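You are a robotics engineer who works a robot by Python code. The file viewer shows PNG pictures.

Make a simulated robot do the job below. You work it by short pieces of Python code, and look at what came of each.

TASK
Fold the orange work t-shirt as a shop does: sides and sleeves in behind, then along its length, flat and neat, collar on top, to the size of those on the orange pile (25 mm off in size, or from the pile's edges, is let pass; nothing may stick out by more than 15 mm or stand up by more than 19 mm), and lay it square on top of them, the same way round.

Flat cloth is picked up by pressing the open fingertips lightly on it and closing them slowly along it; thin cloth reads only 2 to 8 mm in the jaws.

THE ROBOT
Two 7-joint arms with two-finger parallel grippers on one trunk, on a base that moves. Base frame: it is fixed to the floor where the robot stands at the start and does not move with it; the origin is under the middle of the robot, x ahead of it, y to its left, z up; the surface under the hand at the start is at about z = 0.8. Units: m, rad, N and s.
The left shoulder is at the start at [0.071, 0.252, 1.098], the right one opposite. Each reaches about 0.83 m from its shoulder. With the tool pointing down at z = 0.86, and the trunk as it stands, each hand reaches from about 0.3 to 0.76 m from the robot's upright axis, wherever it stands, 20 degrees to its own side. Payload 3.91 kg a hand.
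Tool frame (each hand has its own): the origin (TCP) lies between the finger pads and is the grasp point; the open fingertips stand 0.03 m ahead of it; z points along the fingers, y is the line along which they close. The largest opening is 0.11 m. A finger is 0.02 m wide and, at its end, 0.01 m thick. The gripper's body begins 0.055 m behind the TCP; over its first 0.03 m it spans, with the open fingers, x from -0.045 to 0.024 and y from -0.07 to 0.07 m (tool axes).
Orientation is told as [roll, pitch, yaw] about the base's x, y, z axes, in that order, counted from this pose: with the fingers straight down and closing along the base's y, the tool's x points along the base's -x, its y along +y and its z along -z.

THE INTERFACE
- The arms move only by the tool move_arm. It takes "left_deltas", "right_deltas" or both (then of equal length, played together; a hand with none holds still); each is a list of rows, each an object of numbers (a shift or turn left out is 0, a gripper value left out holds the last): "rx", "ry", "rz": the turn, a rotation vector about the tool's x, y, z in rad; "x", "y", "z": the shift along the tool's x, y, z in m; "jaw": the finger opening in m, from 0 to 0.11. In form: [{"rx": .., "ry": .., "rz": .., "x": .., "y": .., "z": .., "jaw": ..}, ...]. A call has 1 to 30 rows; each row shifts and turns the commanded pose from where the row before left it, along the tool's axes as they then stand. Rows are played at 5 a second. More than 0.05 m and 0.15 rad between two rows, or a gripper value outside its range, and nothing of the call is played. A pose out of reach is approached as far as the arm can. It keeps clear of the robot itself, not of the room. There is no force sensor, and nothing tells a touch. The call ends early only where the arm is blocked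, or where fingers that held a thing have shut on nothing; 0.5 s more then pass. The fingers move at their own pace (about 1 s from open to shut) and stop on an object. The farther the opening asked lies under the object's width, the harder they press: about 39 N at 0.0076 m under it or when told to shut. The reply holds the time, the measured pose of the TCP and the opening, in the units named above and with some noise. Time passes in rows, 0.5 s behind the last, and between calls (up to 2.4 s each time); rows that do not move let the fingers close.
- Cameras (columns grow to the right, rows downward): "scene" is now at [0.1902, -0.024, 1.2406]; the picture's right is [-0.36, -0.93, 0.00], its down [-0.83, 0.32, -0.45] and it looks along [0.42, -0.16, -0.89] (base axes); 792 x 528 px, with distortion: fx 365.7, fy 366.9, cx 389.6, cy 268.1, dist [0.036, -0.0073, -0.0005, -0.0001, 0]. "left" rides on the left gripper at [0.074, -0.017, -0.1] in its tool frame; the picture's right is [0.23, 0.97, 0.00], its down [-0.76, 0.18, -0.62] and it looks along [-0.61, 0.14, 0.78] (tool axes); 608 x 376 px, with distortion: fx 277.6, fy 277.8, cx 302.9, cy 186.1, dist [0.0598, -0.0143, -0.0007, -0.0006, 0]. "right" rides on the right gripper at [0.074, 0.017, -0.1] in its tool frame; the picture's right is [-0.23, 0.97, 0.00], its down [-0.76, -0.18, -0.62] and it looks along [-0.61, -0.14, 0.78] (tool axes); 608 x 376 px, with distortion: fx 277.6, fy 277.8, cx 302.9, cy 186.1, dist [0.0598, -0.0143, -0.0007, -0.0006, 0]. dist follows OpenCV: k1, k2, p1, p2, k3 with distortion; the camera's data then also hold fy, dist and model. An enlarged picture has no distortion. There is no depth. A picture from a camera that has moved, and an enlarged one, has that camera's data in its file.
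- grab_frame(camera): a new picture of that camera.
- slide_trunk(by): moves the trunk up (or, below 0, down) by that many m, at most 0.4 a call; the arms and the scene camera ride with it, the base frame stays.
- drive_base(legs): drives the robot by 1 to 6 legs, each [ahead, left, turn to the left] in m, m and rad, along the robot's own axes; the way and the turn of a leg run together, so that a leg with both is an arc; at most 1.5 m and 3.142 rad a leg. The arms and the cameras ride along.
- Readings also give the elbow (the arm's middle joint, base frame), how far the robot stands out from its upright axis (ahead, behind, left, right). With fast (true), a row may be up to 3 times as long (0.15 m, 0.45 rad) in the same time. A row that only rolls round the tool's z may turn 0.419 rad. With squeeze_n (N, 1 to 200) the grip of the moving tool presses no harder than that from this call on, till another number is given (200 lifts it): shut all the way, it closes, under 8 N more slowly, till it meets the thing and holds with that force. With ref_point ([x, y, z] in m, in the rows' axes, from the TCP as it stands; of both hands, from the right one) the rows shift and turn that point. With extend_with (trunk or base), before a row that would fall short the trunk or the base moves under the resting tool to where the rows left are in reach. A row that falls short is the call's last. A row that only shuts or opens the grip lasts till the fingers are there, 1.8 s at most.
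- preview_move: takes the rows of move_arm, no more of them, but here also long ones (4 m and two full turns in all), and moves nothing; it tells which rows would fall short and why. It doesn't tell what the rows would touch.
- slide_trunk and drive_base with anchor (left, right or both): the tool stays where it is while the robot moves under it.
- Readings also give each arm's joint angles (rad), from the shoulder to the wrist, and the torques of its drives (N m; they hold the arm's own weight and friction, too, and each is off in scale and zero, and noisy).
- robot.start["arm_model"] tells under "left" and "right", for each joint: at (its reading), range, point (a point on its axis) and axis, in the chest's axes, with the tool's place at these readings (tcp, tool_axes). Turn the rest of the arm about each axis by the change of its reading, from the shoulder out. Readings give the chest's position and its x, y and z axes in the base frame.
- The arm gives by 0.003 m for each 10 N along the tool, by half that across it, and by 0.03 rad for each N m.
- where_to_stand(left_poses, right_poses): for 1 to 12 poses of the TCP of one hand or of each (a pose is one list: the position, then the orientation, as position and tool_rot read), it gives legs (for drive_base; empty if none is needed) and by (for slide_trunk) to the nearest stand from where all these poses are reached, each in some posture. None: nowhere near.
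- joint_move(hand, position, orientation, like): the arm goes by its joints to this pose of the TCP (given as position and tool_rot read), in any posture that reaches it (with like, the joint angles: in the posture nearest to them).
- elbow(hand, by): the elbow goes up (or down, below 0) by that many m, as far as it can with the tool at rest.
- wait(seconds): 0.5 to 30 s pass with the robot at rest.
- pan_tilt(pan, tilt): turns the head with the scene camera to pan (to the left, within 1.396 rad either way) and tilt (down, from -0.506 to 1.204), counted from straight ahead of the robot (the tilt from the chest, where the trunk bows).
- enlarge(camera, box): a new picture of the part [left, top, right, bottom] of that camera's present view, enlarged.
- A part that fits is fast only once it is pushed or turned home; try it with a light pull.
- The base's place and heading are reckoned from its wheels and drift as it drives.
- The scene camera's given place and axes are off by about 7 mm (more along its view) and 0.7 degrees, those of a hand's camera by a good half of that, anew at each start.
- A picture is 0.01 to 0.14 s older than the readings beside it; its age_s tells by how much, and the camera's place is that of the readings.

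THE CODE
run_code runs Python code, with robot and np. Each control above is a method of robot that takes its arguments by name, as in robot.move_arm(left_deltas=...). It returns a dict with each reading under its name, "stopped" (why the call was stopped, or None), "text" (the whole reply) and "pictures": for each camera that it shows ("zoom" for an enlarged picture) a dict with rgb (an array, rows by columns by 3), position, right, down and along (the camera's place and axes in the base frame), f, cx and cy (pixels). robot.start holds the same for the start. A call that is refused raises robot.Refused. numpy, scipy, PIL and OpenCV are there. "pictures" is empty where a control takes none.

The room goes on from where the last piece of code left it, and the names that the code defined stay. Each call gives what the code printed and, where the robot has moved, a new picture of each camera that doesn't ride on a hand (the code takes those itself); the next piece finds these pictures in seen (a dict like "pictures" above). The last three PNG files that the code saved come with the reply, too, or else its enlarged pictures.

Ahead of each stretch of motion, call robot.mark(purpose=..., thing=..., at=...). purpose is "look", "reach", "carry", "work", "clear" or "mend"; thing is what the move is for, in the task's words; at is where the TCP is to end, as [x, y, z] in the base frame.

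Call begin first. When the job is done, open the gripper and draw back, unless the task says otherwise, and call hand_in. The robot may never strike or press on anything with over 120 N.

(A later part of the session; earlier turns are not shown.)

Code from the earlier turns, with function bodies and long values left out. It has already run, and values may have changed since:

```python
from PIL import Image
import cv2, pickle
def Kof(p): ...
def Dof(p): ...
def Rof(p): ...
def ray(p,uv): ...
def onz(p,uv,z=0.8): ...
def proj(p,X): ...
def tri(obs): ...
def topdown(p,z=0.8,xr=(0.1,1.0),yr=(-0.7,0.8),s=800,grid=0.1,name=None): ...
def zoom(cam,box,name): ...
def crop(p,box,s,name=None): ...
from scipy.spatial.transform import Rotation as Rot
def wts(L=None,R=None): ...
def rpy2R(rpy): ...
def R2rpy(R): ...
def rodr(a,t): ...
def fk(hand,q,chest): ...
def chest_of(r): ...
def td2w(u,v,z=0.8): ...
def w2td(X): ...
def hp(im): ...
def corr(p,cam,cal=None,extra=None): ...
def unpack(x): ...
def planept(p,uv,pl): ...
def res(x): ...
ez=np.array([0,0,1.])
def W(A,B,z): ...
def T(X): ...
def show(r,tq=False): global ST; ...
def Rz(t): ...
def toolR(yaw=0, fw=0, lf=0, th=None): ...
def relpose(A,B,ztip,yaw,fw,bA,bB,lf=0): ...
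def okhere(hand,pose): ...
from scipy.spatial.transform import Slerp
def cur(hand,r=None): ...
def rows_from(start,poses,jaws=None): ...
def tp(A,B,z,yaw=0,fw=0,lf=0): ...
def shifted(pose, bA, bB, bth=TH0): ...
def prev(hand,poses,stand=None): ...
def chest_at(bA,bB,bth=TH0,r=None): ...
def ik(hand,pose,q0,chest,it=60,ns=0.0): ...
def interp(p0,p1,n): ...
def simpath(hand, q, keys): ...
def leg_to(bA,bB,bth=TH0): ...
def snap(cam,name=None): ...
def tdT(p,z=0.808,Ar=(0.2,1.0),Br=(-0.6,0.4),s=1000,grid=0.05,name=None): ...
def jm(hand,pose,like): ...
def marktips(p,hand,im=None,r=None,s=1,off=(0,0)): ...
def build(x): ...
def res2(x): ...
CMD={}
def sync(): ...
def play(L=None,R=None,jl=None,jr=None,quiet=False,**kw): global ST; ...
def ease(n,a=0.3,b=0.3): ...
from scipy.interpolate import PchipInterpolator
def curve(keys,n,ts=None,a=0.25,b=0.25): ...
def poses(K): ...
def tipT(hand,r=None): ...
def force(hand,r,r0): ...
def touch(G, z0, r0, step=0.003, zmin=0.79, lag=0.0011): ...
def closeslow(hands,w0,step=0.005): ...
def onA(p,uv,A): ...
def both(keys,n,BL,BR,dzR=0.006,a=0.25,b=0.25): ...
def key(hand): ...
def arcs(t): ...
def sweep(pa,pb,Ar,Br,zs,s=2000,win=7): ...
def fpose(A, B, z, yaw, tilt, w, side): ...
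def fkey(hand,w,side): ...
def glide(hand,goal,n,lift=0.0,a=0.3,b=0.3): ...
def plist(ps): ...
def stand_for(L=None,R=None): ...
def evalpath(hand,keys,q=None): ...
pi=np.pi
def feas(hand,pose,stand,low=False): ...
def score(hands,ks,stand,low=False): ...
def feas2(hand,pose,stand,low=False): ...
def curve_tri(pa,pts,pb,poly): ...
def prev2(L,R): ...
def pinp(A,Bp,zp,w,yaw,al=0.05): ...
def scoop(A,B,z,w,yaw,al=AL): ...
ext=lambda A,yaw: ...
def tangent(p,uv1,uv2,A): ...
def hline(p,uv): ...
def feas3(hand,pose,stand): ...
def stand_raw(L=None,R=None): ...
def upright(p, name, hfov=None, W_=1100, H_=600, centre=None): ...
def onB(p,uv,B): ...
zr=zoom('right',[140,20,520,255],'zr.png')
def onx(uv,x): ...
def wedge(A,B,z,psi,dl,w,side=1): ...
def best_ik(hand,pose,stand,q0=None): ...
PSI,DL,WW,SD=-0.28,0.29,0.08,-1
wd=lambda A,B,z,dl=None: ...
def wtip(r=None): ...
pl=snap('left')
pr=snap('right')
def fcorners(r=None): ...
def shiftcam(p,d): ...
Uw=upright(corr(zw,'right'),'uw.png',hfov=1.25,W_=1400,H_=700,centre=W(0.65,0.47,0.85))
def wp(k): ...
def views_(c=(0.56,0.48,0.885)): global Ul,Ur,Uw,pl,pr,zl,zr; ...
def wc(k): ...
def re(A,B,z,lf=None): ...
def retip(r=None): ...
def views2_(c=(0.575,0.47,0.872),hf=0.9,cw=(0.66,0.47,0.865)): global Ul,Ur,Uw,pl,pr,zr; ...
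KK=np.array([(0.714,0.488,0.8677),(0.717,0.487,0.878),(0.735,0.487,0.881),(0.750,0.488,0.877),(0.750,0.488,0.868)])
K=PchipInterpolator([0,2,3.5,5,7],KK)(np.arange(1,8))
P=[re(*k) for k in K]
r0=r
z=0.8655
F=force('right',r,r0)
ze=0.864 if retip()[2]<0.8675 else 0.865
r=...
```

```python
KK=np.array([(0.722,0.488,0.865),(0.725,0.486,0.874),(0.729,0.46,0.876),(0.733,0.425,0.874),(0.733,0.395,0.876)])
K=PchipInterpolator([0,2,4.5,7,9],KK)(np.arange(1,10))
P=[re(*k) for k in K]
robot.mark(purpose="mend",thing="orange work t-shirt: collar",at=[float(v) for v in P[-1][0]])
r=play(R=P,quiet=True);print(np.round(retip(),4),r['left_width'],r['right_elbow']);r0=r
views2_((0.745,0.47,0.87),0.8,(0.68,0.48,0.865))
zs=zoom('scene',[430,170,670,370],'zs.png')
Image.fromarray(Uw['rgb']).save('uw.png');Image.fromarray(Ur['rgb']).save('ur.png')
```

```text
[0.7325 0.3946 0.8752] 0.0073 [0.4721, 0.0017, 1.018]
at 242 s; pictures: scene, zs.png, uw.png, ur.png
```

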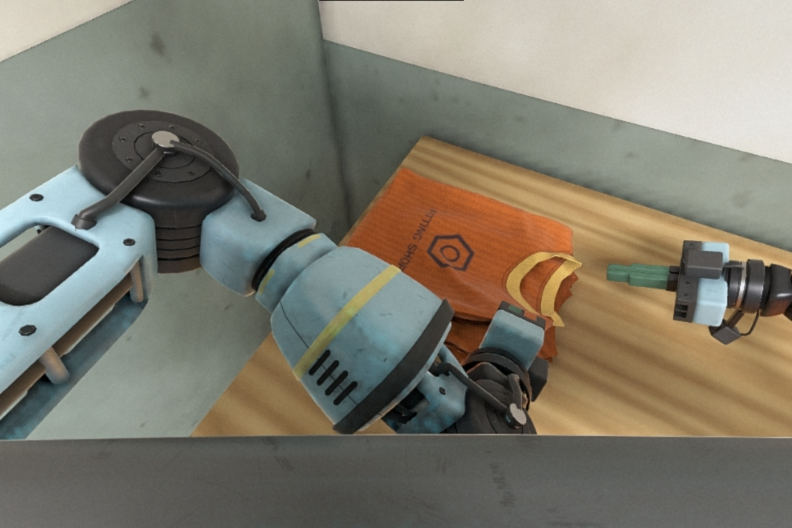

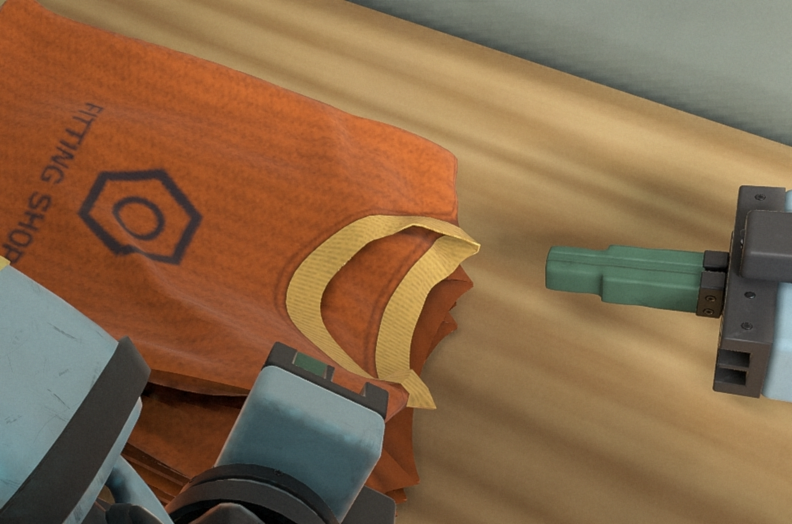

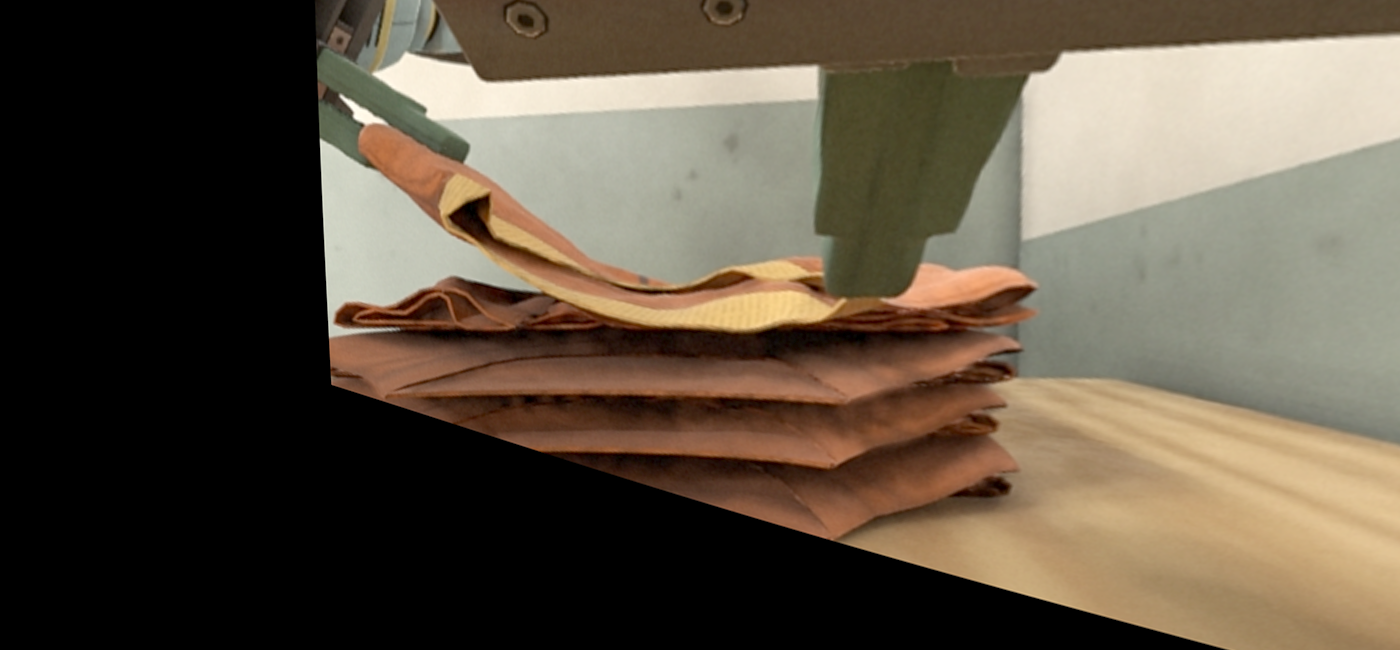

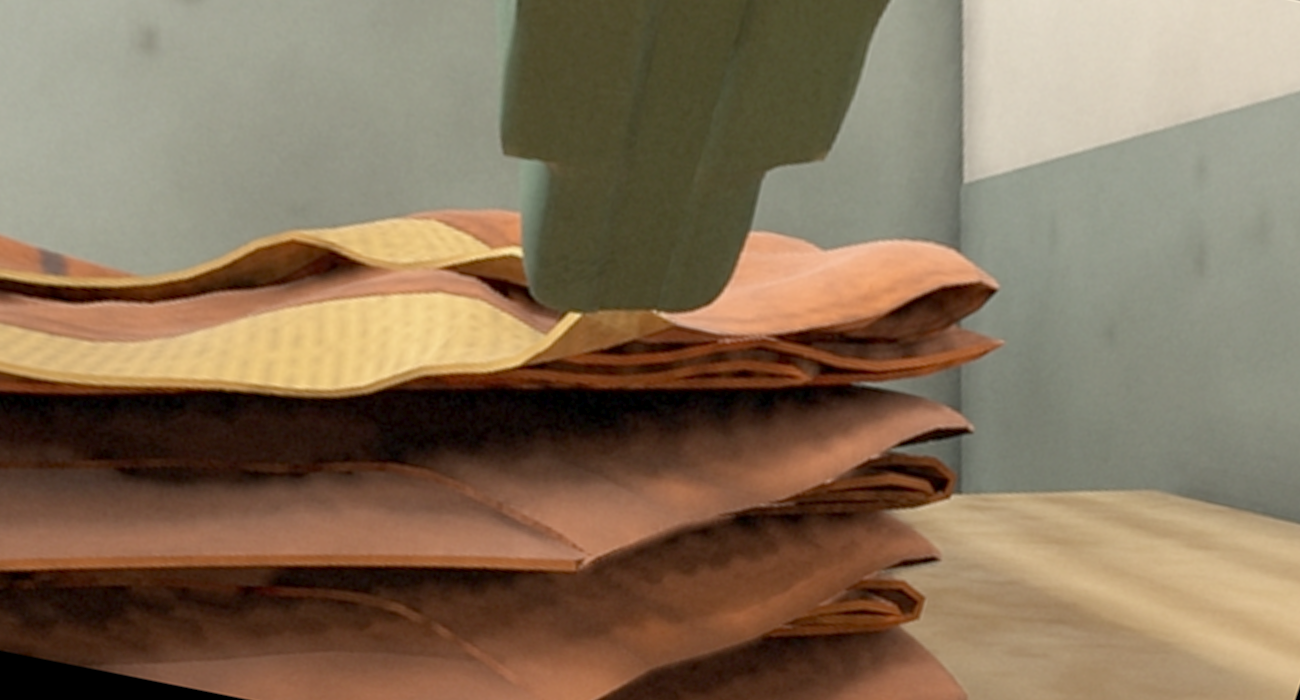

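```python
KK=np.array([(0.556,0.504,0.934,-0.02,0.55),(0.546,0.501,0.912,-0.04,0.42),(0.541,0.499,0.893,-0.06,0.27)])
PL_=[wc(k) for k in PchipInterpolator([0,0.5,1],KK)(ease(8,0.3,0.3))]
PR_=[re(*k) for k in PchipInterpolator([0,1],np.array([(0.733,0.395,0.876),(0.66,0.385,0.897)]))(ease(8,0.3,0.3))]
print(prev2(PL_,PR_)[:200])
robot.mark(purpose="mend",thing="orange work t-shirt: near shoulder",at=[float(v) for v in PL_[-1][0]])
r=play(L=PL_,R=PR_,jr=0.11,squeeze_n=9)
def views3_():
    global pl,pr,zr,Uw,Ul,zs
    pl=snap('left');pr=snap('right')
    zr=zoom('right',[110,0,530,260],'zr.png')
    Uw=upright(corr(zr,'right'),'uw.png',hfov=1.35,W_=1500,H_=600,centre=W(0.65,0.48,0.865))
    Ul=upright(corr(pl,'left'),'ul.png',hfov=1.5,W_=1100,H_=750,centre=W(0.54,0.49,0.88))
    zs=zoom('scene',[310,150,640,400],'zs.png')
views3_()
```

```text
every row is in reach
t 244.2 stopped None base [0.197, 0.4565, 0.41] chest [0.2208, 0.4674, 1.2115] [0.8684, 0.3769, -0.3222]
  left ABz [0.512  0.5009 0.9012] rot [1.299, -0.002, -1.719] w 0.0073 q [1.548, -0.155, -2.204, 1.943, -0.246, -1.646, 0.403] 
  right ABz [0.6603 0.3618 0.9184] rot [-0.002, -1.135, 1.485] w 0.11 q [-0.086, 1.072, 0.124, 1.95, 2.103, -0.827, -1.314]
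at 245 s; pictures: scene, uw.png, ul.png, zs.png
```

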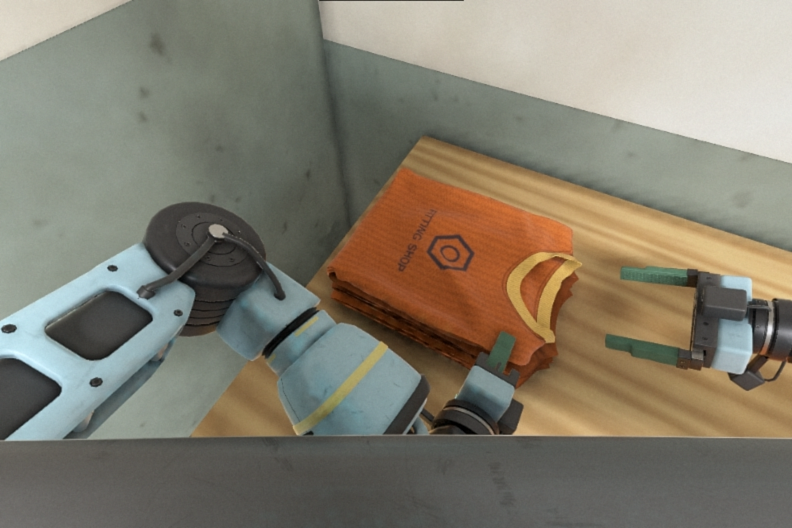

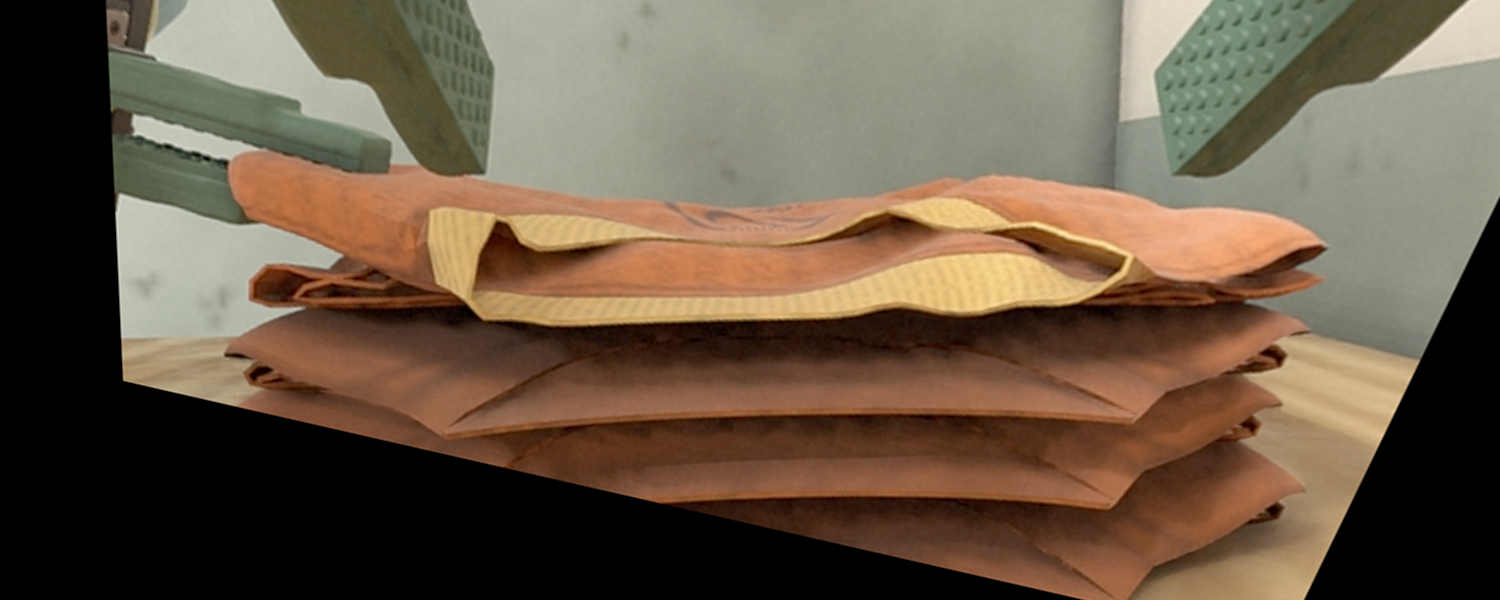

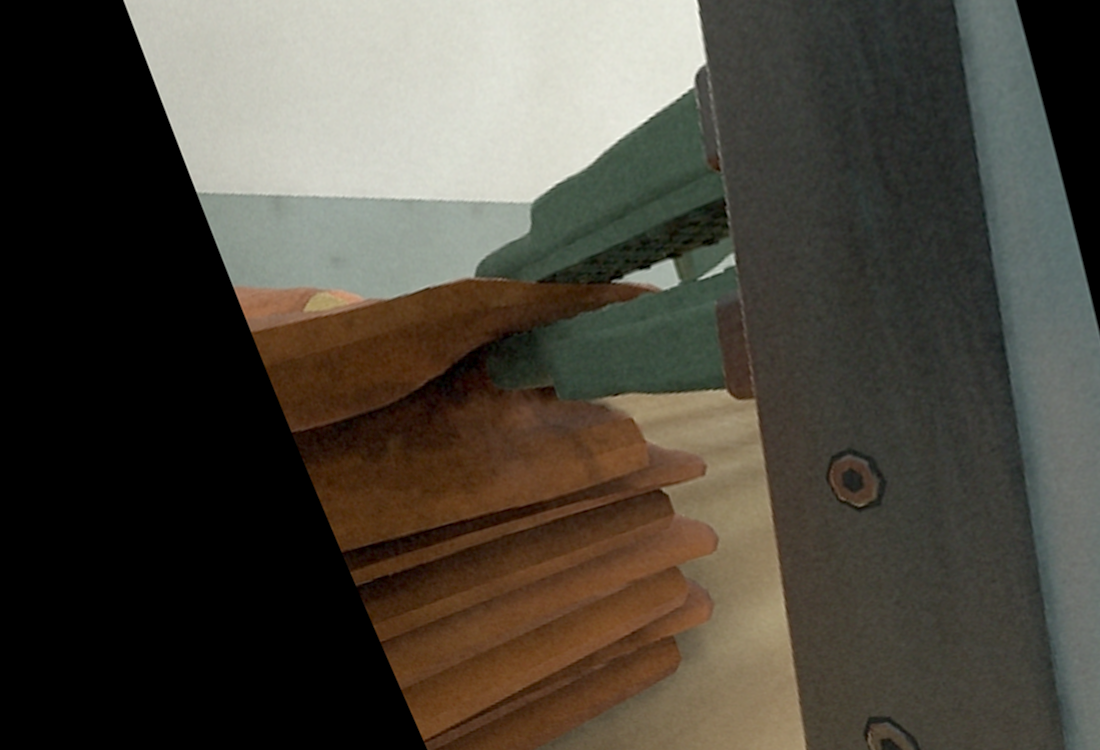

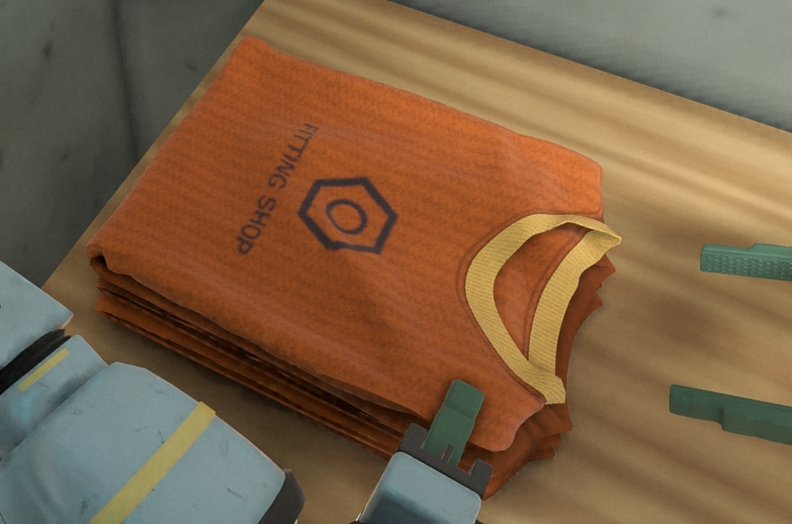

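```python
p,R=CMD['left'];t0=T(p+R@np.array([0,SD*(0.0073/2+0.01),0.03]));print(np.round(t0,4))
KK=np.array([(t0[0],t0[1],t0[2],-0.06,0.27,0.0073),(t0[0],t0[1],t0[2]-0.001,-0.06,0.28,0.03),(t0[0]-0.012,t0[1]-0.010,t0[2]-0.001,-0.08,0.36,0.04),(0.495,0.47,0.879,-0.14,0.5,0.05),(0.465,0.465,0.89,-0.2,0.55,0.06)])
K=PchipInterpolator([0,3,5,7,10],KK)(np.arange(1,11))
P=[wp(k) for k in K];js=[float(k[5]) for k in K]
print(prev('left',P)[:200])
robot.mark(purpose="clear",thing="orange work t-shirt: near shoulder",at=[float(v) for v in P[-1][0]])
r=play(L=P,jl=js,squeeze_n=40);WW=0.06
views3_()
```

```text
[0.5374 0.4992 0.8798]
every row is in reach
t 250.3 stopped None base [0.197, 0.4565, 0.41] chest [0.2204, 0.4673, 1.2121] [0.869, 0.3771, -0.3204]
  left ABz [0.4601 0.4665 0.9404] rot [1.019, 0.002, -1.86] w 0.0602 q [1.573, -0.148, -2.005, 2.166, 0.084, -1.63, 0.176] 
  right ABz [0.66   0.3617 0.9187] rot [0.0, -1.135, 1.484] w 0.11 q [-0.086, 1.07, 0.12, 1.948, 2.103, -0.829, -1.316]
at 250 s; pictures: scene, uw.png, ul.png, zs.png
```

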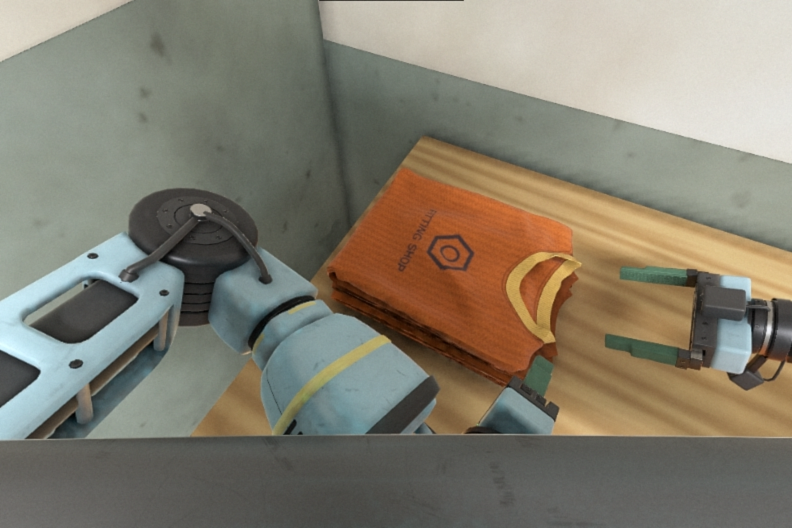

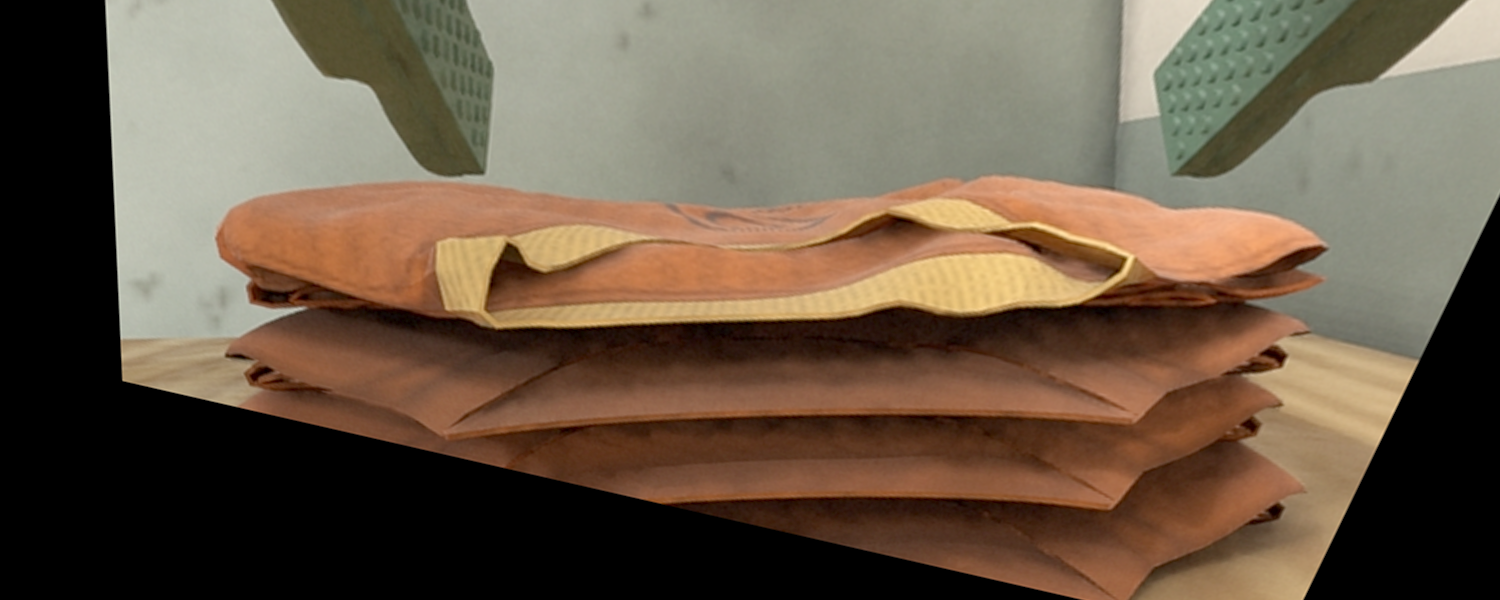

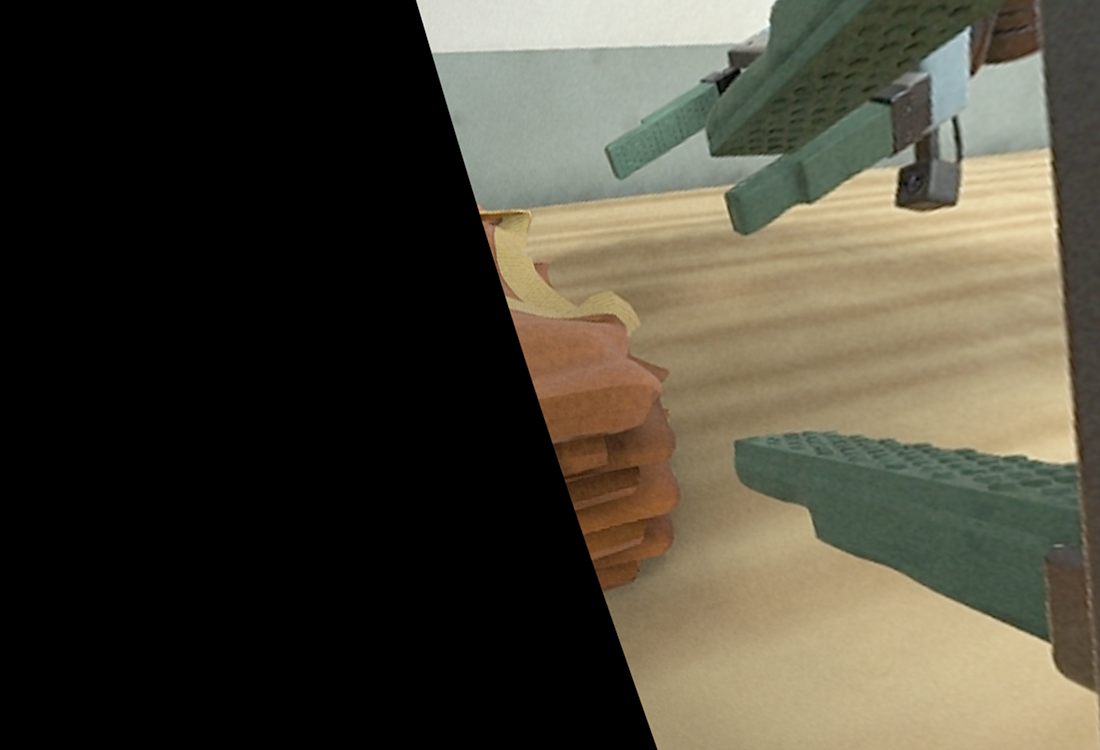

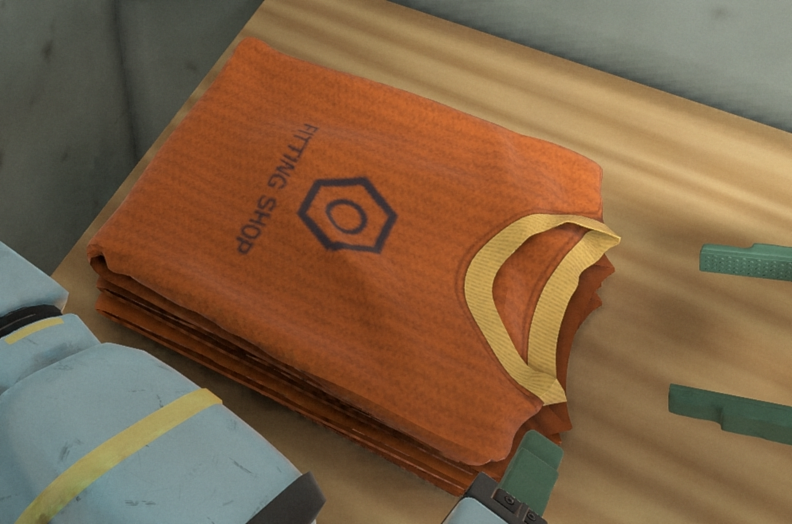

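```python
cr=corr(pr,'right');print(np.round(T(np.array(cr['position'])),4))
za=zoom('right',[140,60,330,178],'za.png');zb=zoom('right',[300,20,490,138],'zb.png')
cz=np.array(cr['position'])[2]
Ua=upright(corr(za,'right'),'ua.png',hfov=0.62,W_=1400,H_=500,centre=W(0.72,0.48,cz-0.012))
Ub=upright(corr(zb,'right'),'ub.png',hfov=0.62,W_=1400,H_=500,centre=W(0.575,0.48,cz-0.012))
for U,nm in((Ua,'ua.png'),(Ub,'ub.png')):
    im=U['rgb'].copy();c=np.array(U['position']);al=np.array(U['along']);hz=proj(U,c+np.array([al[0],al[1],0]))[0][1]
    cv2.line(im,(0,int(hz)),(1400,int(hz)),(0,255,255),1);Image.fromarray(im).save(nm);print(hz,U['f'])
zs=zoom('scene',[310,150,610,400],'zs.png')
```

```text
[0.6409 0.2332 0.8947]
148.80943240878338 2185.263484725469
147.33869898718848 2185.263484725469
at 250 s; pictures: ua.png, ub.png, zs.png
```

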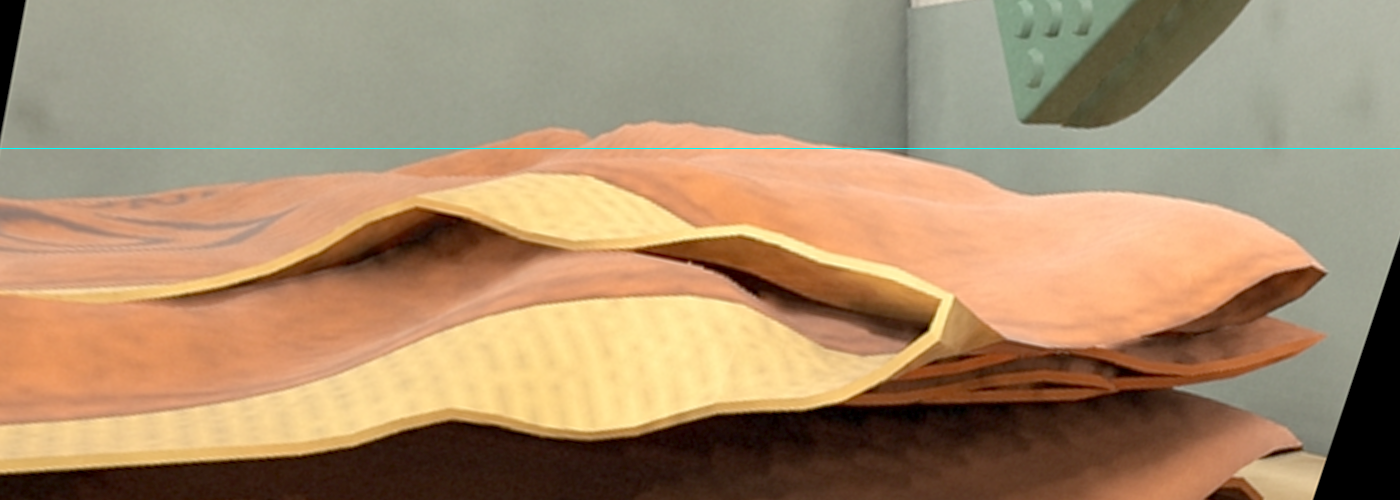

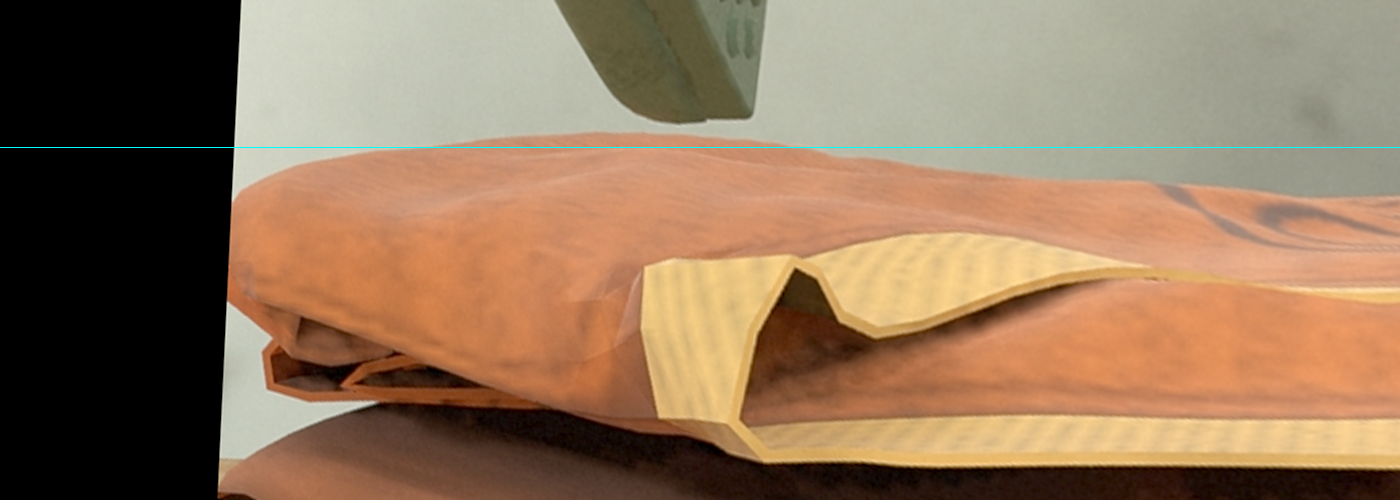

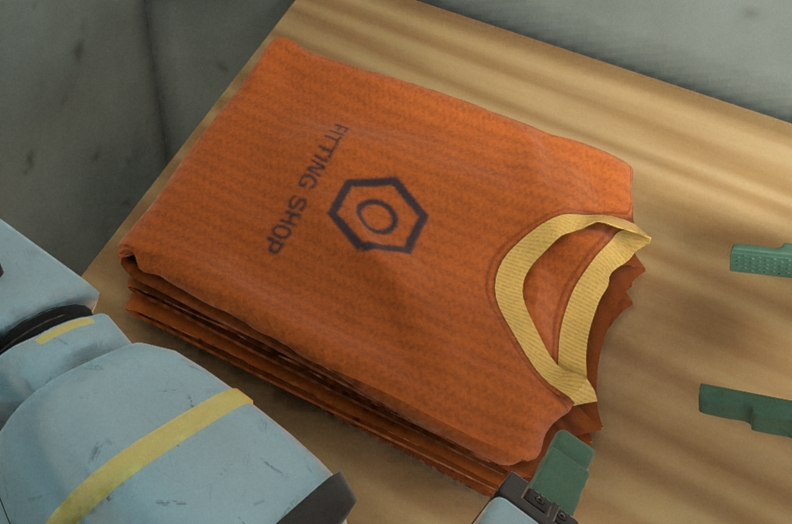

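```python
cs=corr(zs,'scene')
im=tdT(cs,z=0.888,Ar=(0.46,0.85),Br=(0.39,0.83),s=2400,grid=0.05,name='td.png')
def palm(A,B,z,psi,side,dl=0.12):
    # (A,B): fingertip; z: lowest point (the step of the finger's back)
    return wedge(A,B,z+0.0055-0.028*np.sin(dl),psi,dl,0.11,side)
for side in (1,-1):
    for B_,A_ in((0.69,0.776),(0.79,0.769)):
        g=palm(A_,B_,0.872,pi/2+0.06,side)
        o=best_ik('right',g,(0.157,0.472,0.496),ST['right_joint angles'])
        print('R',side,B_,[(round(m,2),np.round(q,2),np.round(e,2),np.round(w_,2)) for m,q,e,w_ in o[:1]])
    P=glide('right',palm(0.776,0.69,0.92,pi/2+0.06,side),18,lift=0.02)+[palm(0.776,0.69,0.872,pi/2+0.06,side),palm(0.772,0.74,0.91,pi/2+0.06,side),palm(0.769,0.79,0.872,pi/2+0.06,side)]
    print(prev('right',P)[:250])
for B_,A_ in((0.535,0.521),(0.63,0.526)):
    g=palm(A_,B_,0.872,-pi/2-0.06,-1)
    o=best_ik('left',g,(0.157,0.472,0.496),ST['left_joint angles'])
    print('L',B_,[(round(m,2),np.round(q,2),np.round(e,2),np.round(w_,2)) for m,q,e,w_ in o[:1]])
P=glide('left',palm(0.521,0.535,0.92,-pi/2-0.06,-1),18,lift=0.02)+[palm(0.521,0.535,0.872,-pi/2-0.06,-1),palm(0.524,0.58,0.91,-pi/2-0.06,-1),palm(0.526,0.63,0.872,-pi/2-0.06,-1)]
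print(prev('left',P)[:250])
```

```text
R 1 0.69 [(np.float64(1.01), array([ 1.31,  0.61, -1.28,  1.15, -0.27,  0.61, -0.26]), array([0.61, 0.24, 1.05]), array([0.79, 0.48, 0.97]))]
R 1 0.79 [(np.float64(0.72), array([ 1.39,  0.31, -1.31,  0.85, -0.27,  0.61, -0.27]), array([0.6 , 0.34, 1.05]), array([0.78, 0.58, 0.97]))]
every row is in reach
R -1 0.69 [(np.float64(0.81), array([ 1.01,  0.41, -0.59,  1.15,  2.04, -0.84,  0.15]), array([0.56, 0.27, 0.98]), array([0.79, 0.48, 0.97]))]
R -1 0.79 [(np.float64(0.63), array([ 1.22,  0.23, -0.84,  0.85,  2.23, -0.72, -0.  ]), array([0.58, 0.35, 1.01]), array([0.78, 0.58, 0.97]))]
every row is in reach
L 0.535 [(np.float64(0.72), array([ 1.4 ,  0.32, -1.61,  1.46, -0.43,  0.91, -0.2 ]), array([0.29, 0.92, 1.05]), array([0.53, 0.75, 0.97]))]
L 0.63 [(np.float64(0.84), array([ 1.41,  0.44, -1.55,  1.36, -0.41,  1.14, -0.24]), array([0.26, 0.95, 1.06]), array([0.54, 0.84, 0.97]))]
every row is in reach
at 250 s; pictures: scene, td.png
```

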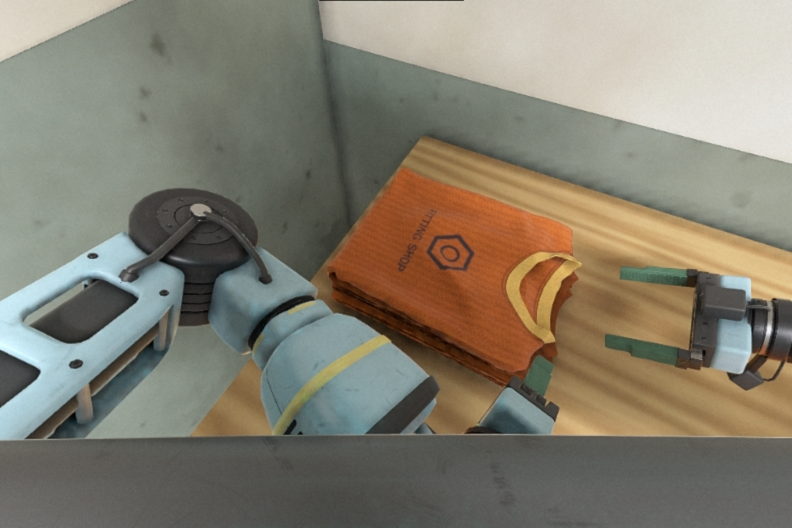

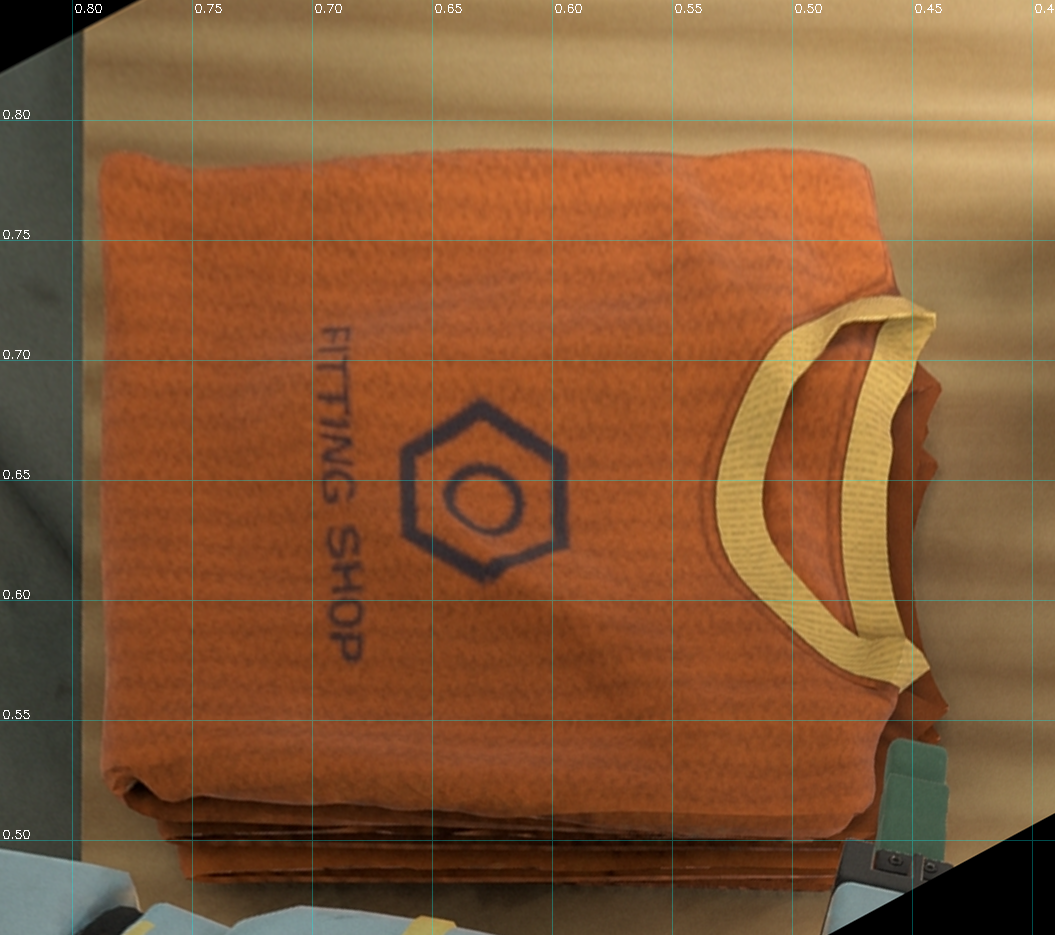

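```python
def grip_pts(pose,w,hand):
    p,R=pose;q=[]
    for s in(1,-1):
        q+=[(x,s*(w/2+0.01),0.03) for x in(-0.01,0.01)]+[(x,s*(w/2+0.016),zz) for x in(-0.01,0.01) for zz in(0.002,-0.055)]+[(x,s*0.07,zz) for x in(-0.045,0.024) for zz in(-0.055,-0.085)]
    cy=-0.017 if hand=='left' else 0.017
    q+=[(0.074+a,cy+b,-0.1+c) for a in(-0.02,0.025) for b in(-0.022,0.022) for c in(-0.035,0.005)]
    return np.array([T(p+R@np.array(v)) for v in q])
def clear_over(P,w,hand):
    out=[]
    for i,p in enumerate(P):
        X=grip_pts(p,w[i] if np.ndim(w) else w,hand);m=(X[:,0]>0.49)&(X[:,0]<0.81)&(X[:,1]>0.42)&(X[:,1]<0.80)
        out.append(round(X[m,2].min(),3) if m.any() else None)
    return out
def glide2(hand,goal,n,lift,skew=0.6):
    p0,R0_=CMD[hand];sl=Slerp([0,1],Rot.from_matrix([R0_,goal[1]]))
    return [(p0+(goal[0]-p0)*t+ez*lift*np.sin(np.pi*min(t,1)**skew),sl(min(t,1)).as_matrix()) for t in ease(n,0.25,0.25)]
psR,psL=pi/2+0.03,-pi/2-0.05
gR=palm(0.775,0.69,0.908,psR,-1);gL=palm(0.521,0.535,0.906,psL,-1)
PR_=glide2('right',gR,16,0.05);PL_=glide2('left',gL,16,0.035)
print(clear_over(PR_,0.11,'right'));print(clear_over(PL_,0.11,'left'))
print(prev2(PL_,PR_)[:300])
for hand,P in(('left',PL_),('right',PR_)):
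    print(max(np.linalg.norm(Rot.from_matrix(a[1].T@b[1]).as_rotvec()) for a,b in zip([CMD[hand]]+P[:-1],P)),max(np.linalg.norm(a[0]-b[0]) for a,b in zip([CMD[hand]]+P[:-1],P)))
```

```text
[None, None, np.float64(0.949), np.float64(0.937), np.float64(0.939), np.float64(0.939), np.float64(0.936), np.float64(0.932), np.float64(0.928), np.float64(0.924), np.float64(0.919), np.float64(0.915), np.float64(0.911), np.float64(0.909), np.float64(0.908), np.float64(0.908)]
[np.float64(0.992), np.float64(1.003), np.float64(1.013), np.float64(1.022), np.float64(1.029), np.float64(1.034), np.float64(0.917), np.float64(0.917), np.float64(0.916), np.float64(0.915), np.float64(0.914), np.float64(0.912), np.float64(0.909), np.float64(0.907), np.float64(0.906), np.float64(0.906)]
every row is in reach
0.11511906165934177 0.012480461914231713
0.1240779717661189 0.026897705932698156
at 250 s; pictures: scene
```

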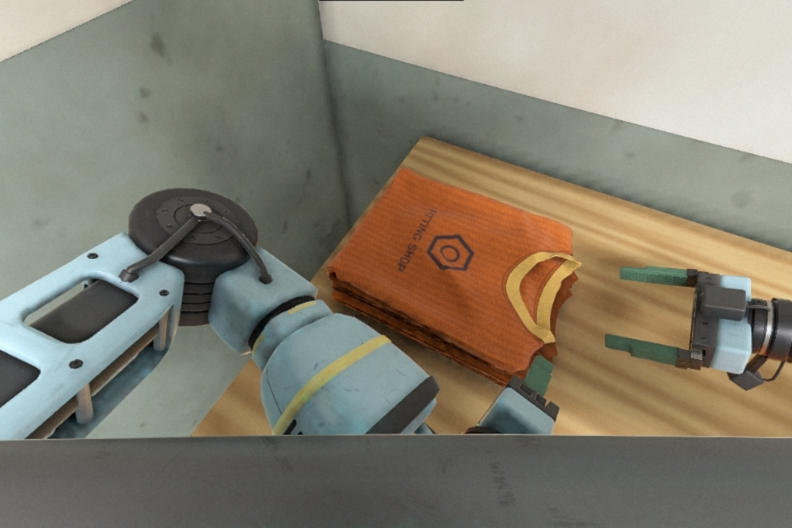

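```python
gR=palm(0.775,0.69,0.913,psR,-1);gL=palm(0.521,0.535,0.911,psL,-1)
PR_=glide2('right',gR,16,0.045);PL_=glide2('left',gL,16,0.03)
robot.mark(purpose="work",thing="orange work t-shirt: press the side edges flat",at=[float(v) for v in gR[0]])
r=play(L=PL_,R=PR_,jl=0.11,jr=0.11);r0=r
print(T(np.array(r['left_elbow'])),T(np.array(r['right_elbow'])))
pl=snap('left');pr=snap('right')
Ul=upright(corr(pl,'left'),'ul.png',hfov=1.7,W_=1000,H_=1000,centre=W(0.54,0.56,0.92))
Ur=upright(corr(pr,'right'),'ur.png',hfov=1.7,W_=1000,H_=1000,centre=W(0.76,0.67,0.92))
```

```text
t 254.0 stopped None base [0.197, 0.4565, 0.41] chest [0.22, 0.4673, 1.2127] [0.8694, 0.3773, -0.3189]
  left ABz [0.5214 0.5572 0.9819] rot [1.455, 0.0, 3.004] w 0.11 q [1.477, 0.349, -1.618, 1.55, -0.384, 0.86, -0.154] 
  right ABz [0.7759 0.6678 0.9835] rot [1.451, 0.0, -0.056] w 0.11 q [1.063, 0.51, -0.705, 1.288, 2.075, -0.714, 0.279] 
[0.29377485 0.93068489 1.0729    ] [0.57770723 0.24761578 0.9999    ]
at 254 s; pictures: scene, ul.png, ur.png
```

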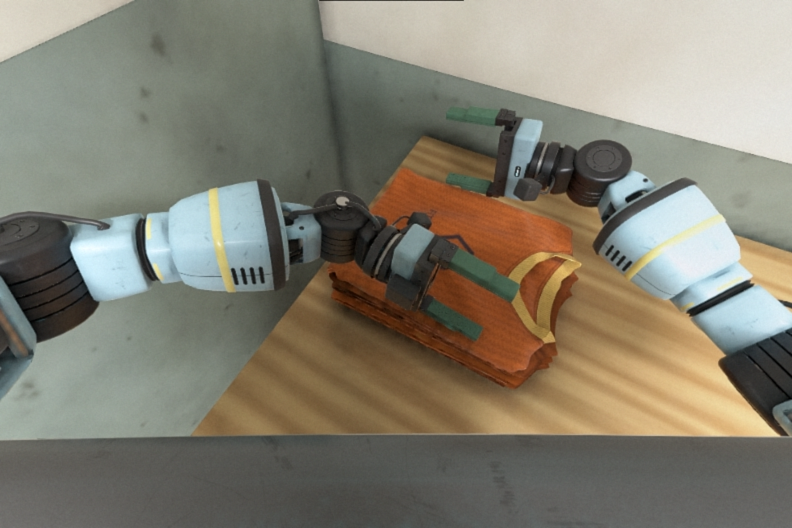

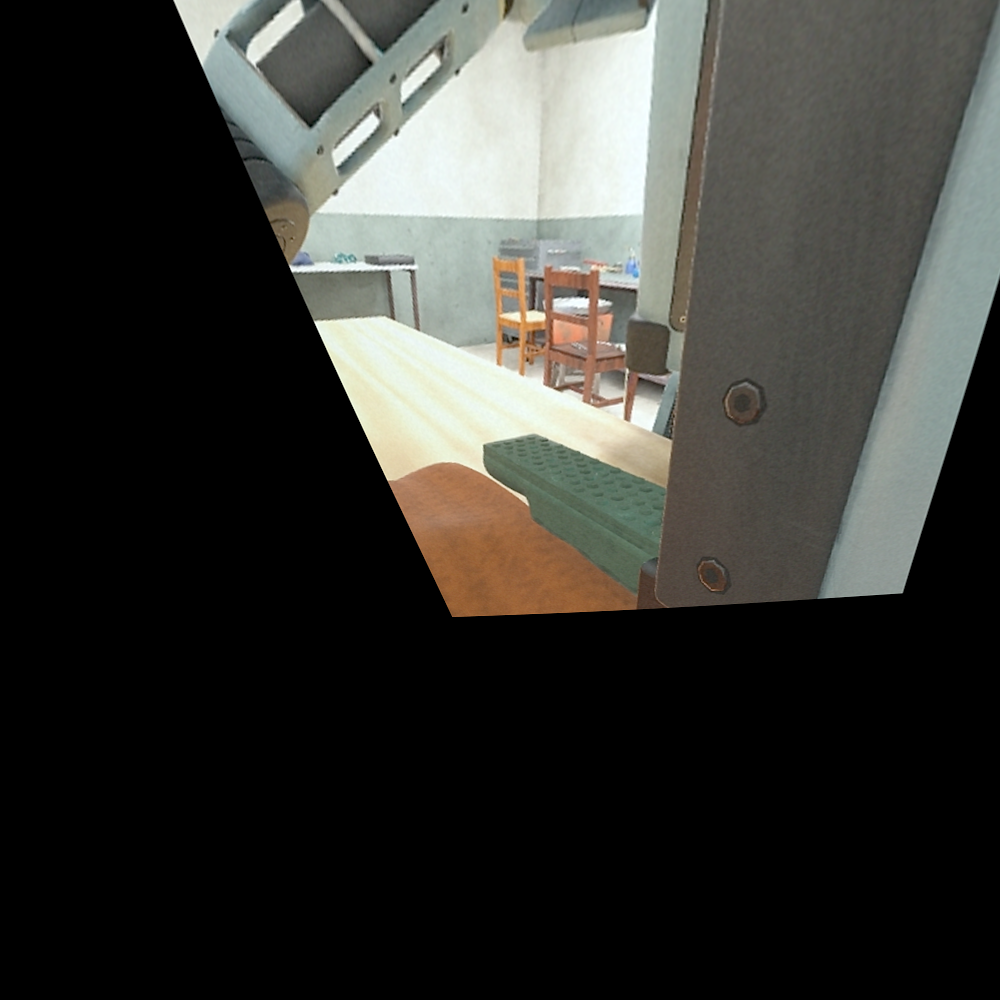

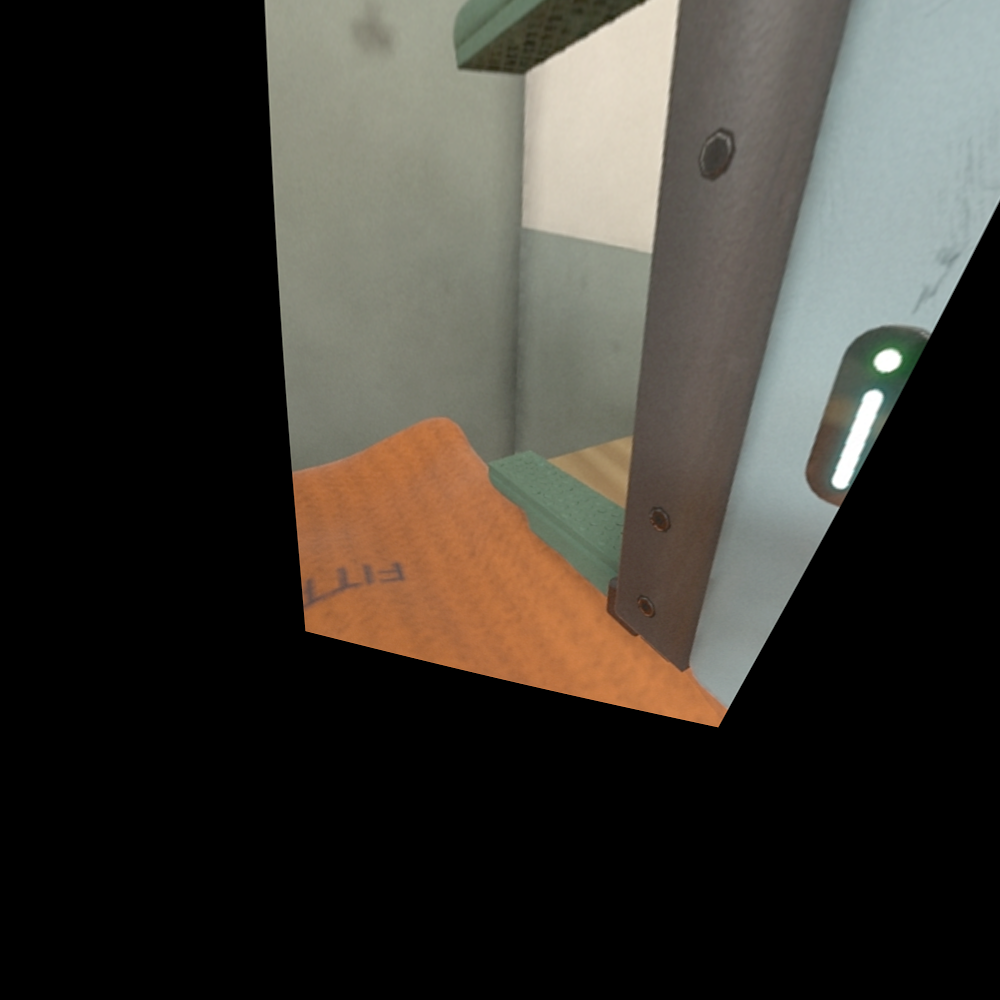

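```python
def ztip(hand,z_cmd,r=None):
    return z_cmd+(cur(hand,r)[0][2]-CMD[hand][0][2])
def press(G,z0,zs,n=5,zmin=0.864,lag=0.002):
    # G: hand -> (A,B,psi); lower from z0 to zs, then in steps till the hand lags
    z=dict(zs);r0=ST
    ps={k:[palm(G[k][0],G[k][1],z0[k]+(zs[k]-z0[k])*t,G[k][2],-1) for t in ease(n,0.3,0.4)] for k in G}
    r=play(ps.get('left'),ps.get('right'),quiet=True);act=set(G)
    while True:
        for k in list(act):
            e=ztip(k,z[k])-z[k];F=force(k,r,r0);print(k,round(z[k],4),'lag',round(e,4),'F',np.round(F,1))
            if e>lag or F[2]>8 or z[k]<zmin or r['stopped']:act.discard(k)
        if not act:return z
        for k in act:z[k]-=0.003
        ps={k:[palm(G[k][0],G[k][1],z[k],G[k][2],-1)] for k in act}
        r=play(ps.get('left'),ps.get('right'),quiet=True)
robot.mark(purpose="work",thing="orange work t-shirt: press the side edges flat",at=[float(v) for v in palm(0.775,0.69,0.87,psR,-1)[0]])
G1={'left':(0.521,0.535,psL),'right':(0.775,0.69,psR)}
z1=press(G1,{'left':0.911,'right':0.913},{'left':0.873,'right':0.875});print(z1)
pl=snap('left');pr=snap('right')
Ul=upright(corr(pl,'left'),'ul.png',hfov=1.3,W_=900,H_=700,centre=W(0.54,0.56,0.89))
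Ur=upright(corr(pr,'right'),'ur.png',hfov=1.3,W_=900,H_=700,centre=W(0.76,0.67,0.89))
zs=zoom('scene',[310,130,640,400],'zs.png')
```

```text
left 0.873 lag 0.0012 F [0.4 0.8 2.8]
right 0.875 lag 0.0005 F [ 1.  -1.   1.9]
left 0.87 lag 0.0001 F [0.2 0.2 2.1]
right 0.872 lag 0.0012 F [ 1.7 -0.5  3. ]
left 0.867 lag 0.0012 F [1.  1.3 3.4]
right 0.869 lag 0.0022 F [3.1 0.4 5.1]
left 0.864 lag 0.0023 F [0.3 1.1 6.1]
{'left': 0.864, 'right': 0.869}
at 257 s; pictures: scene, ul.png, ur.png, zs.png
```

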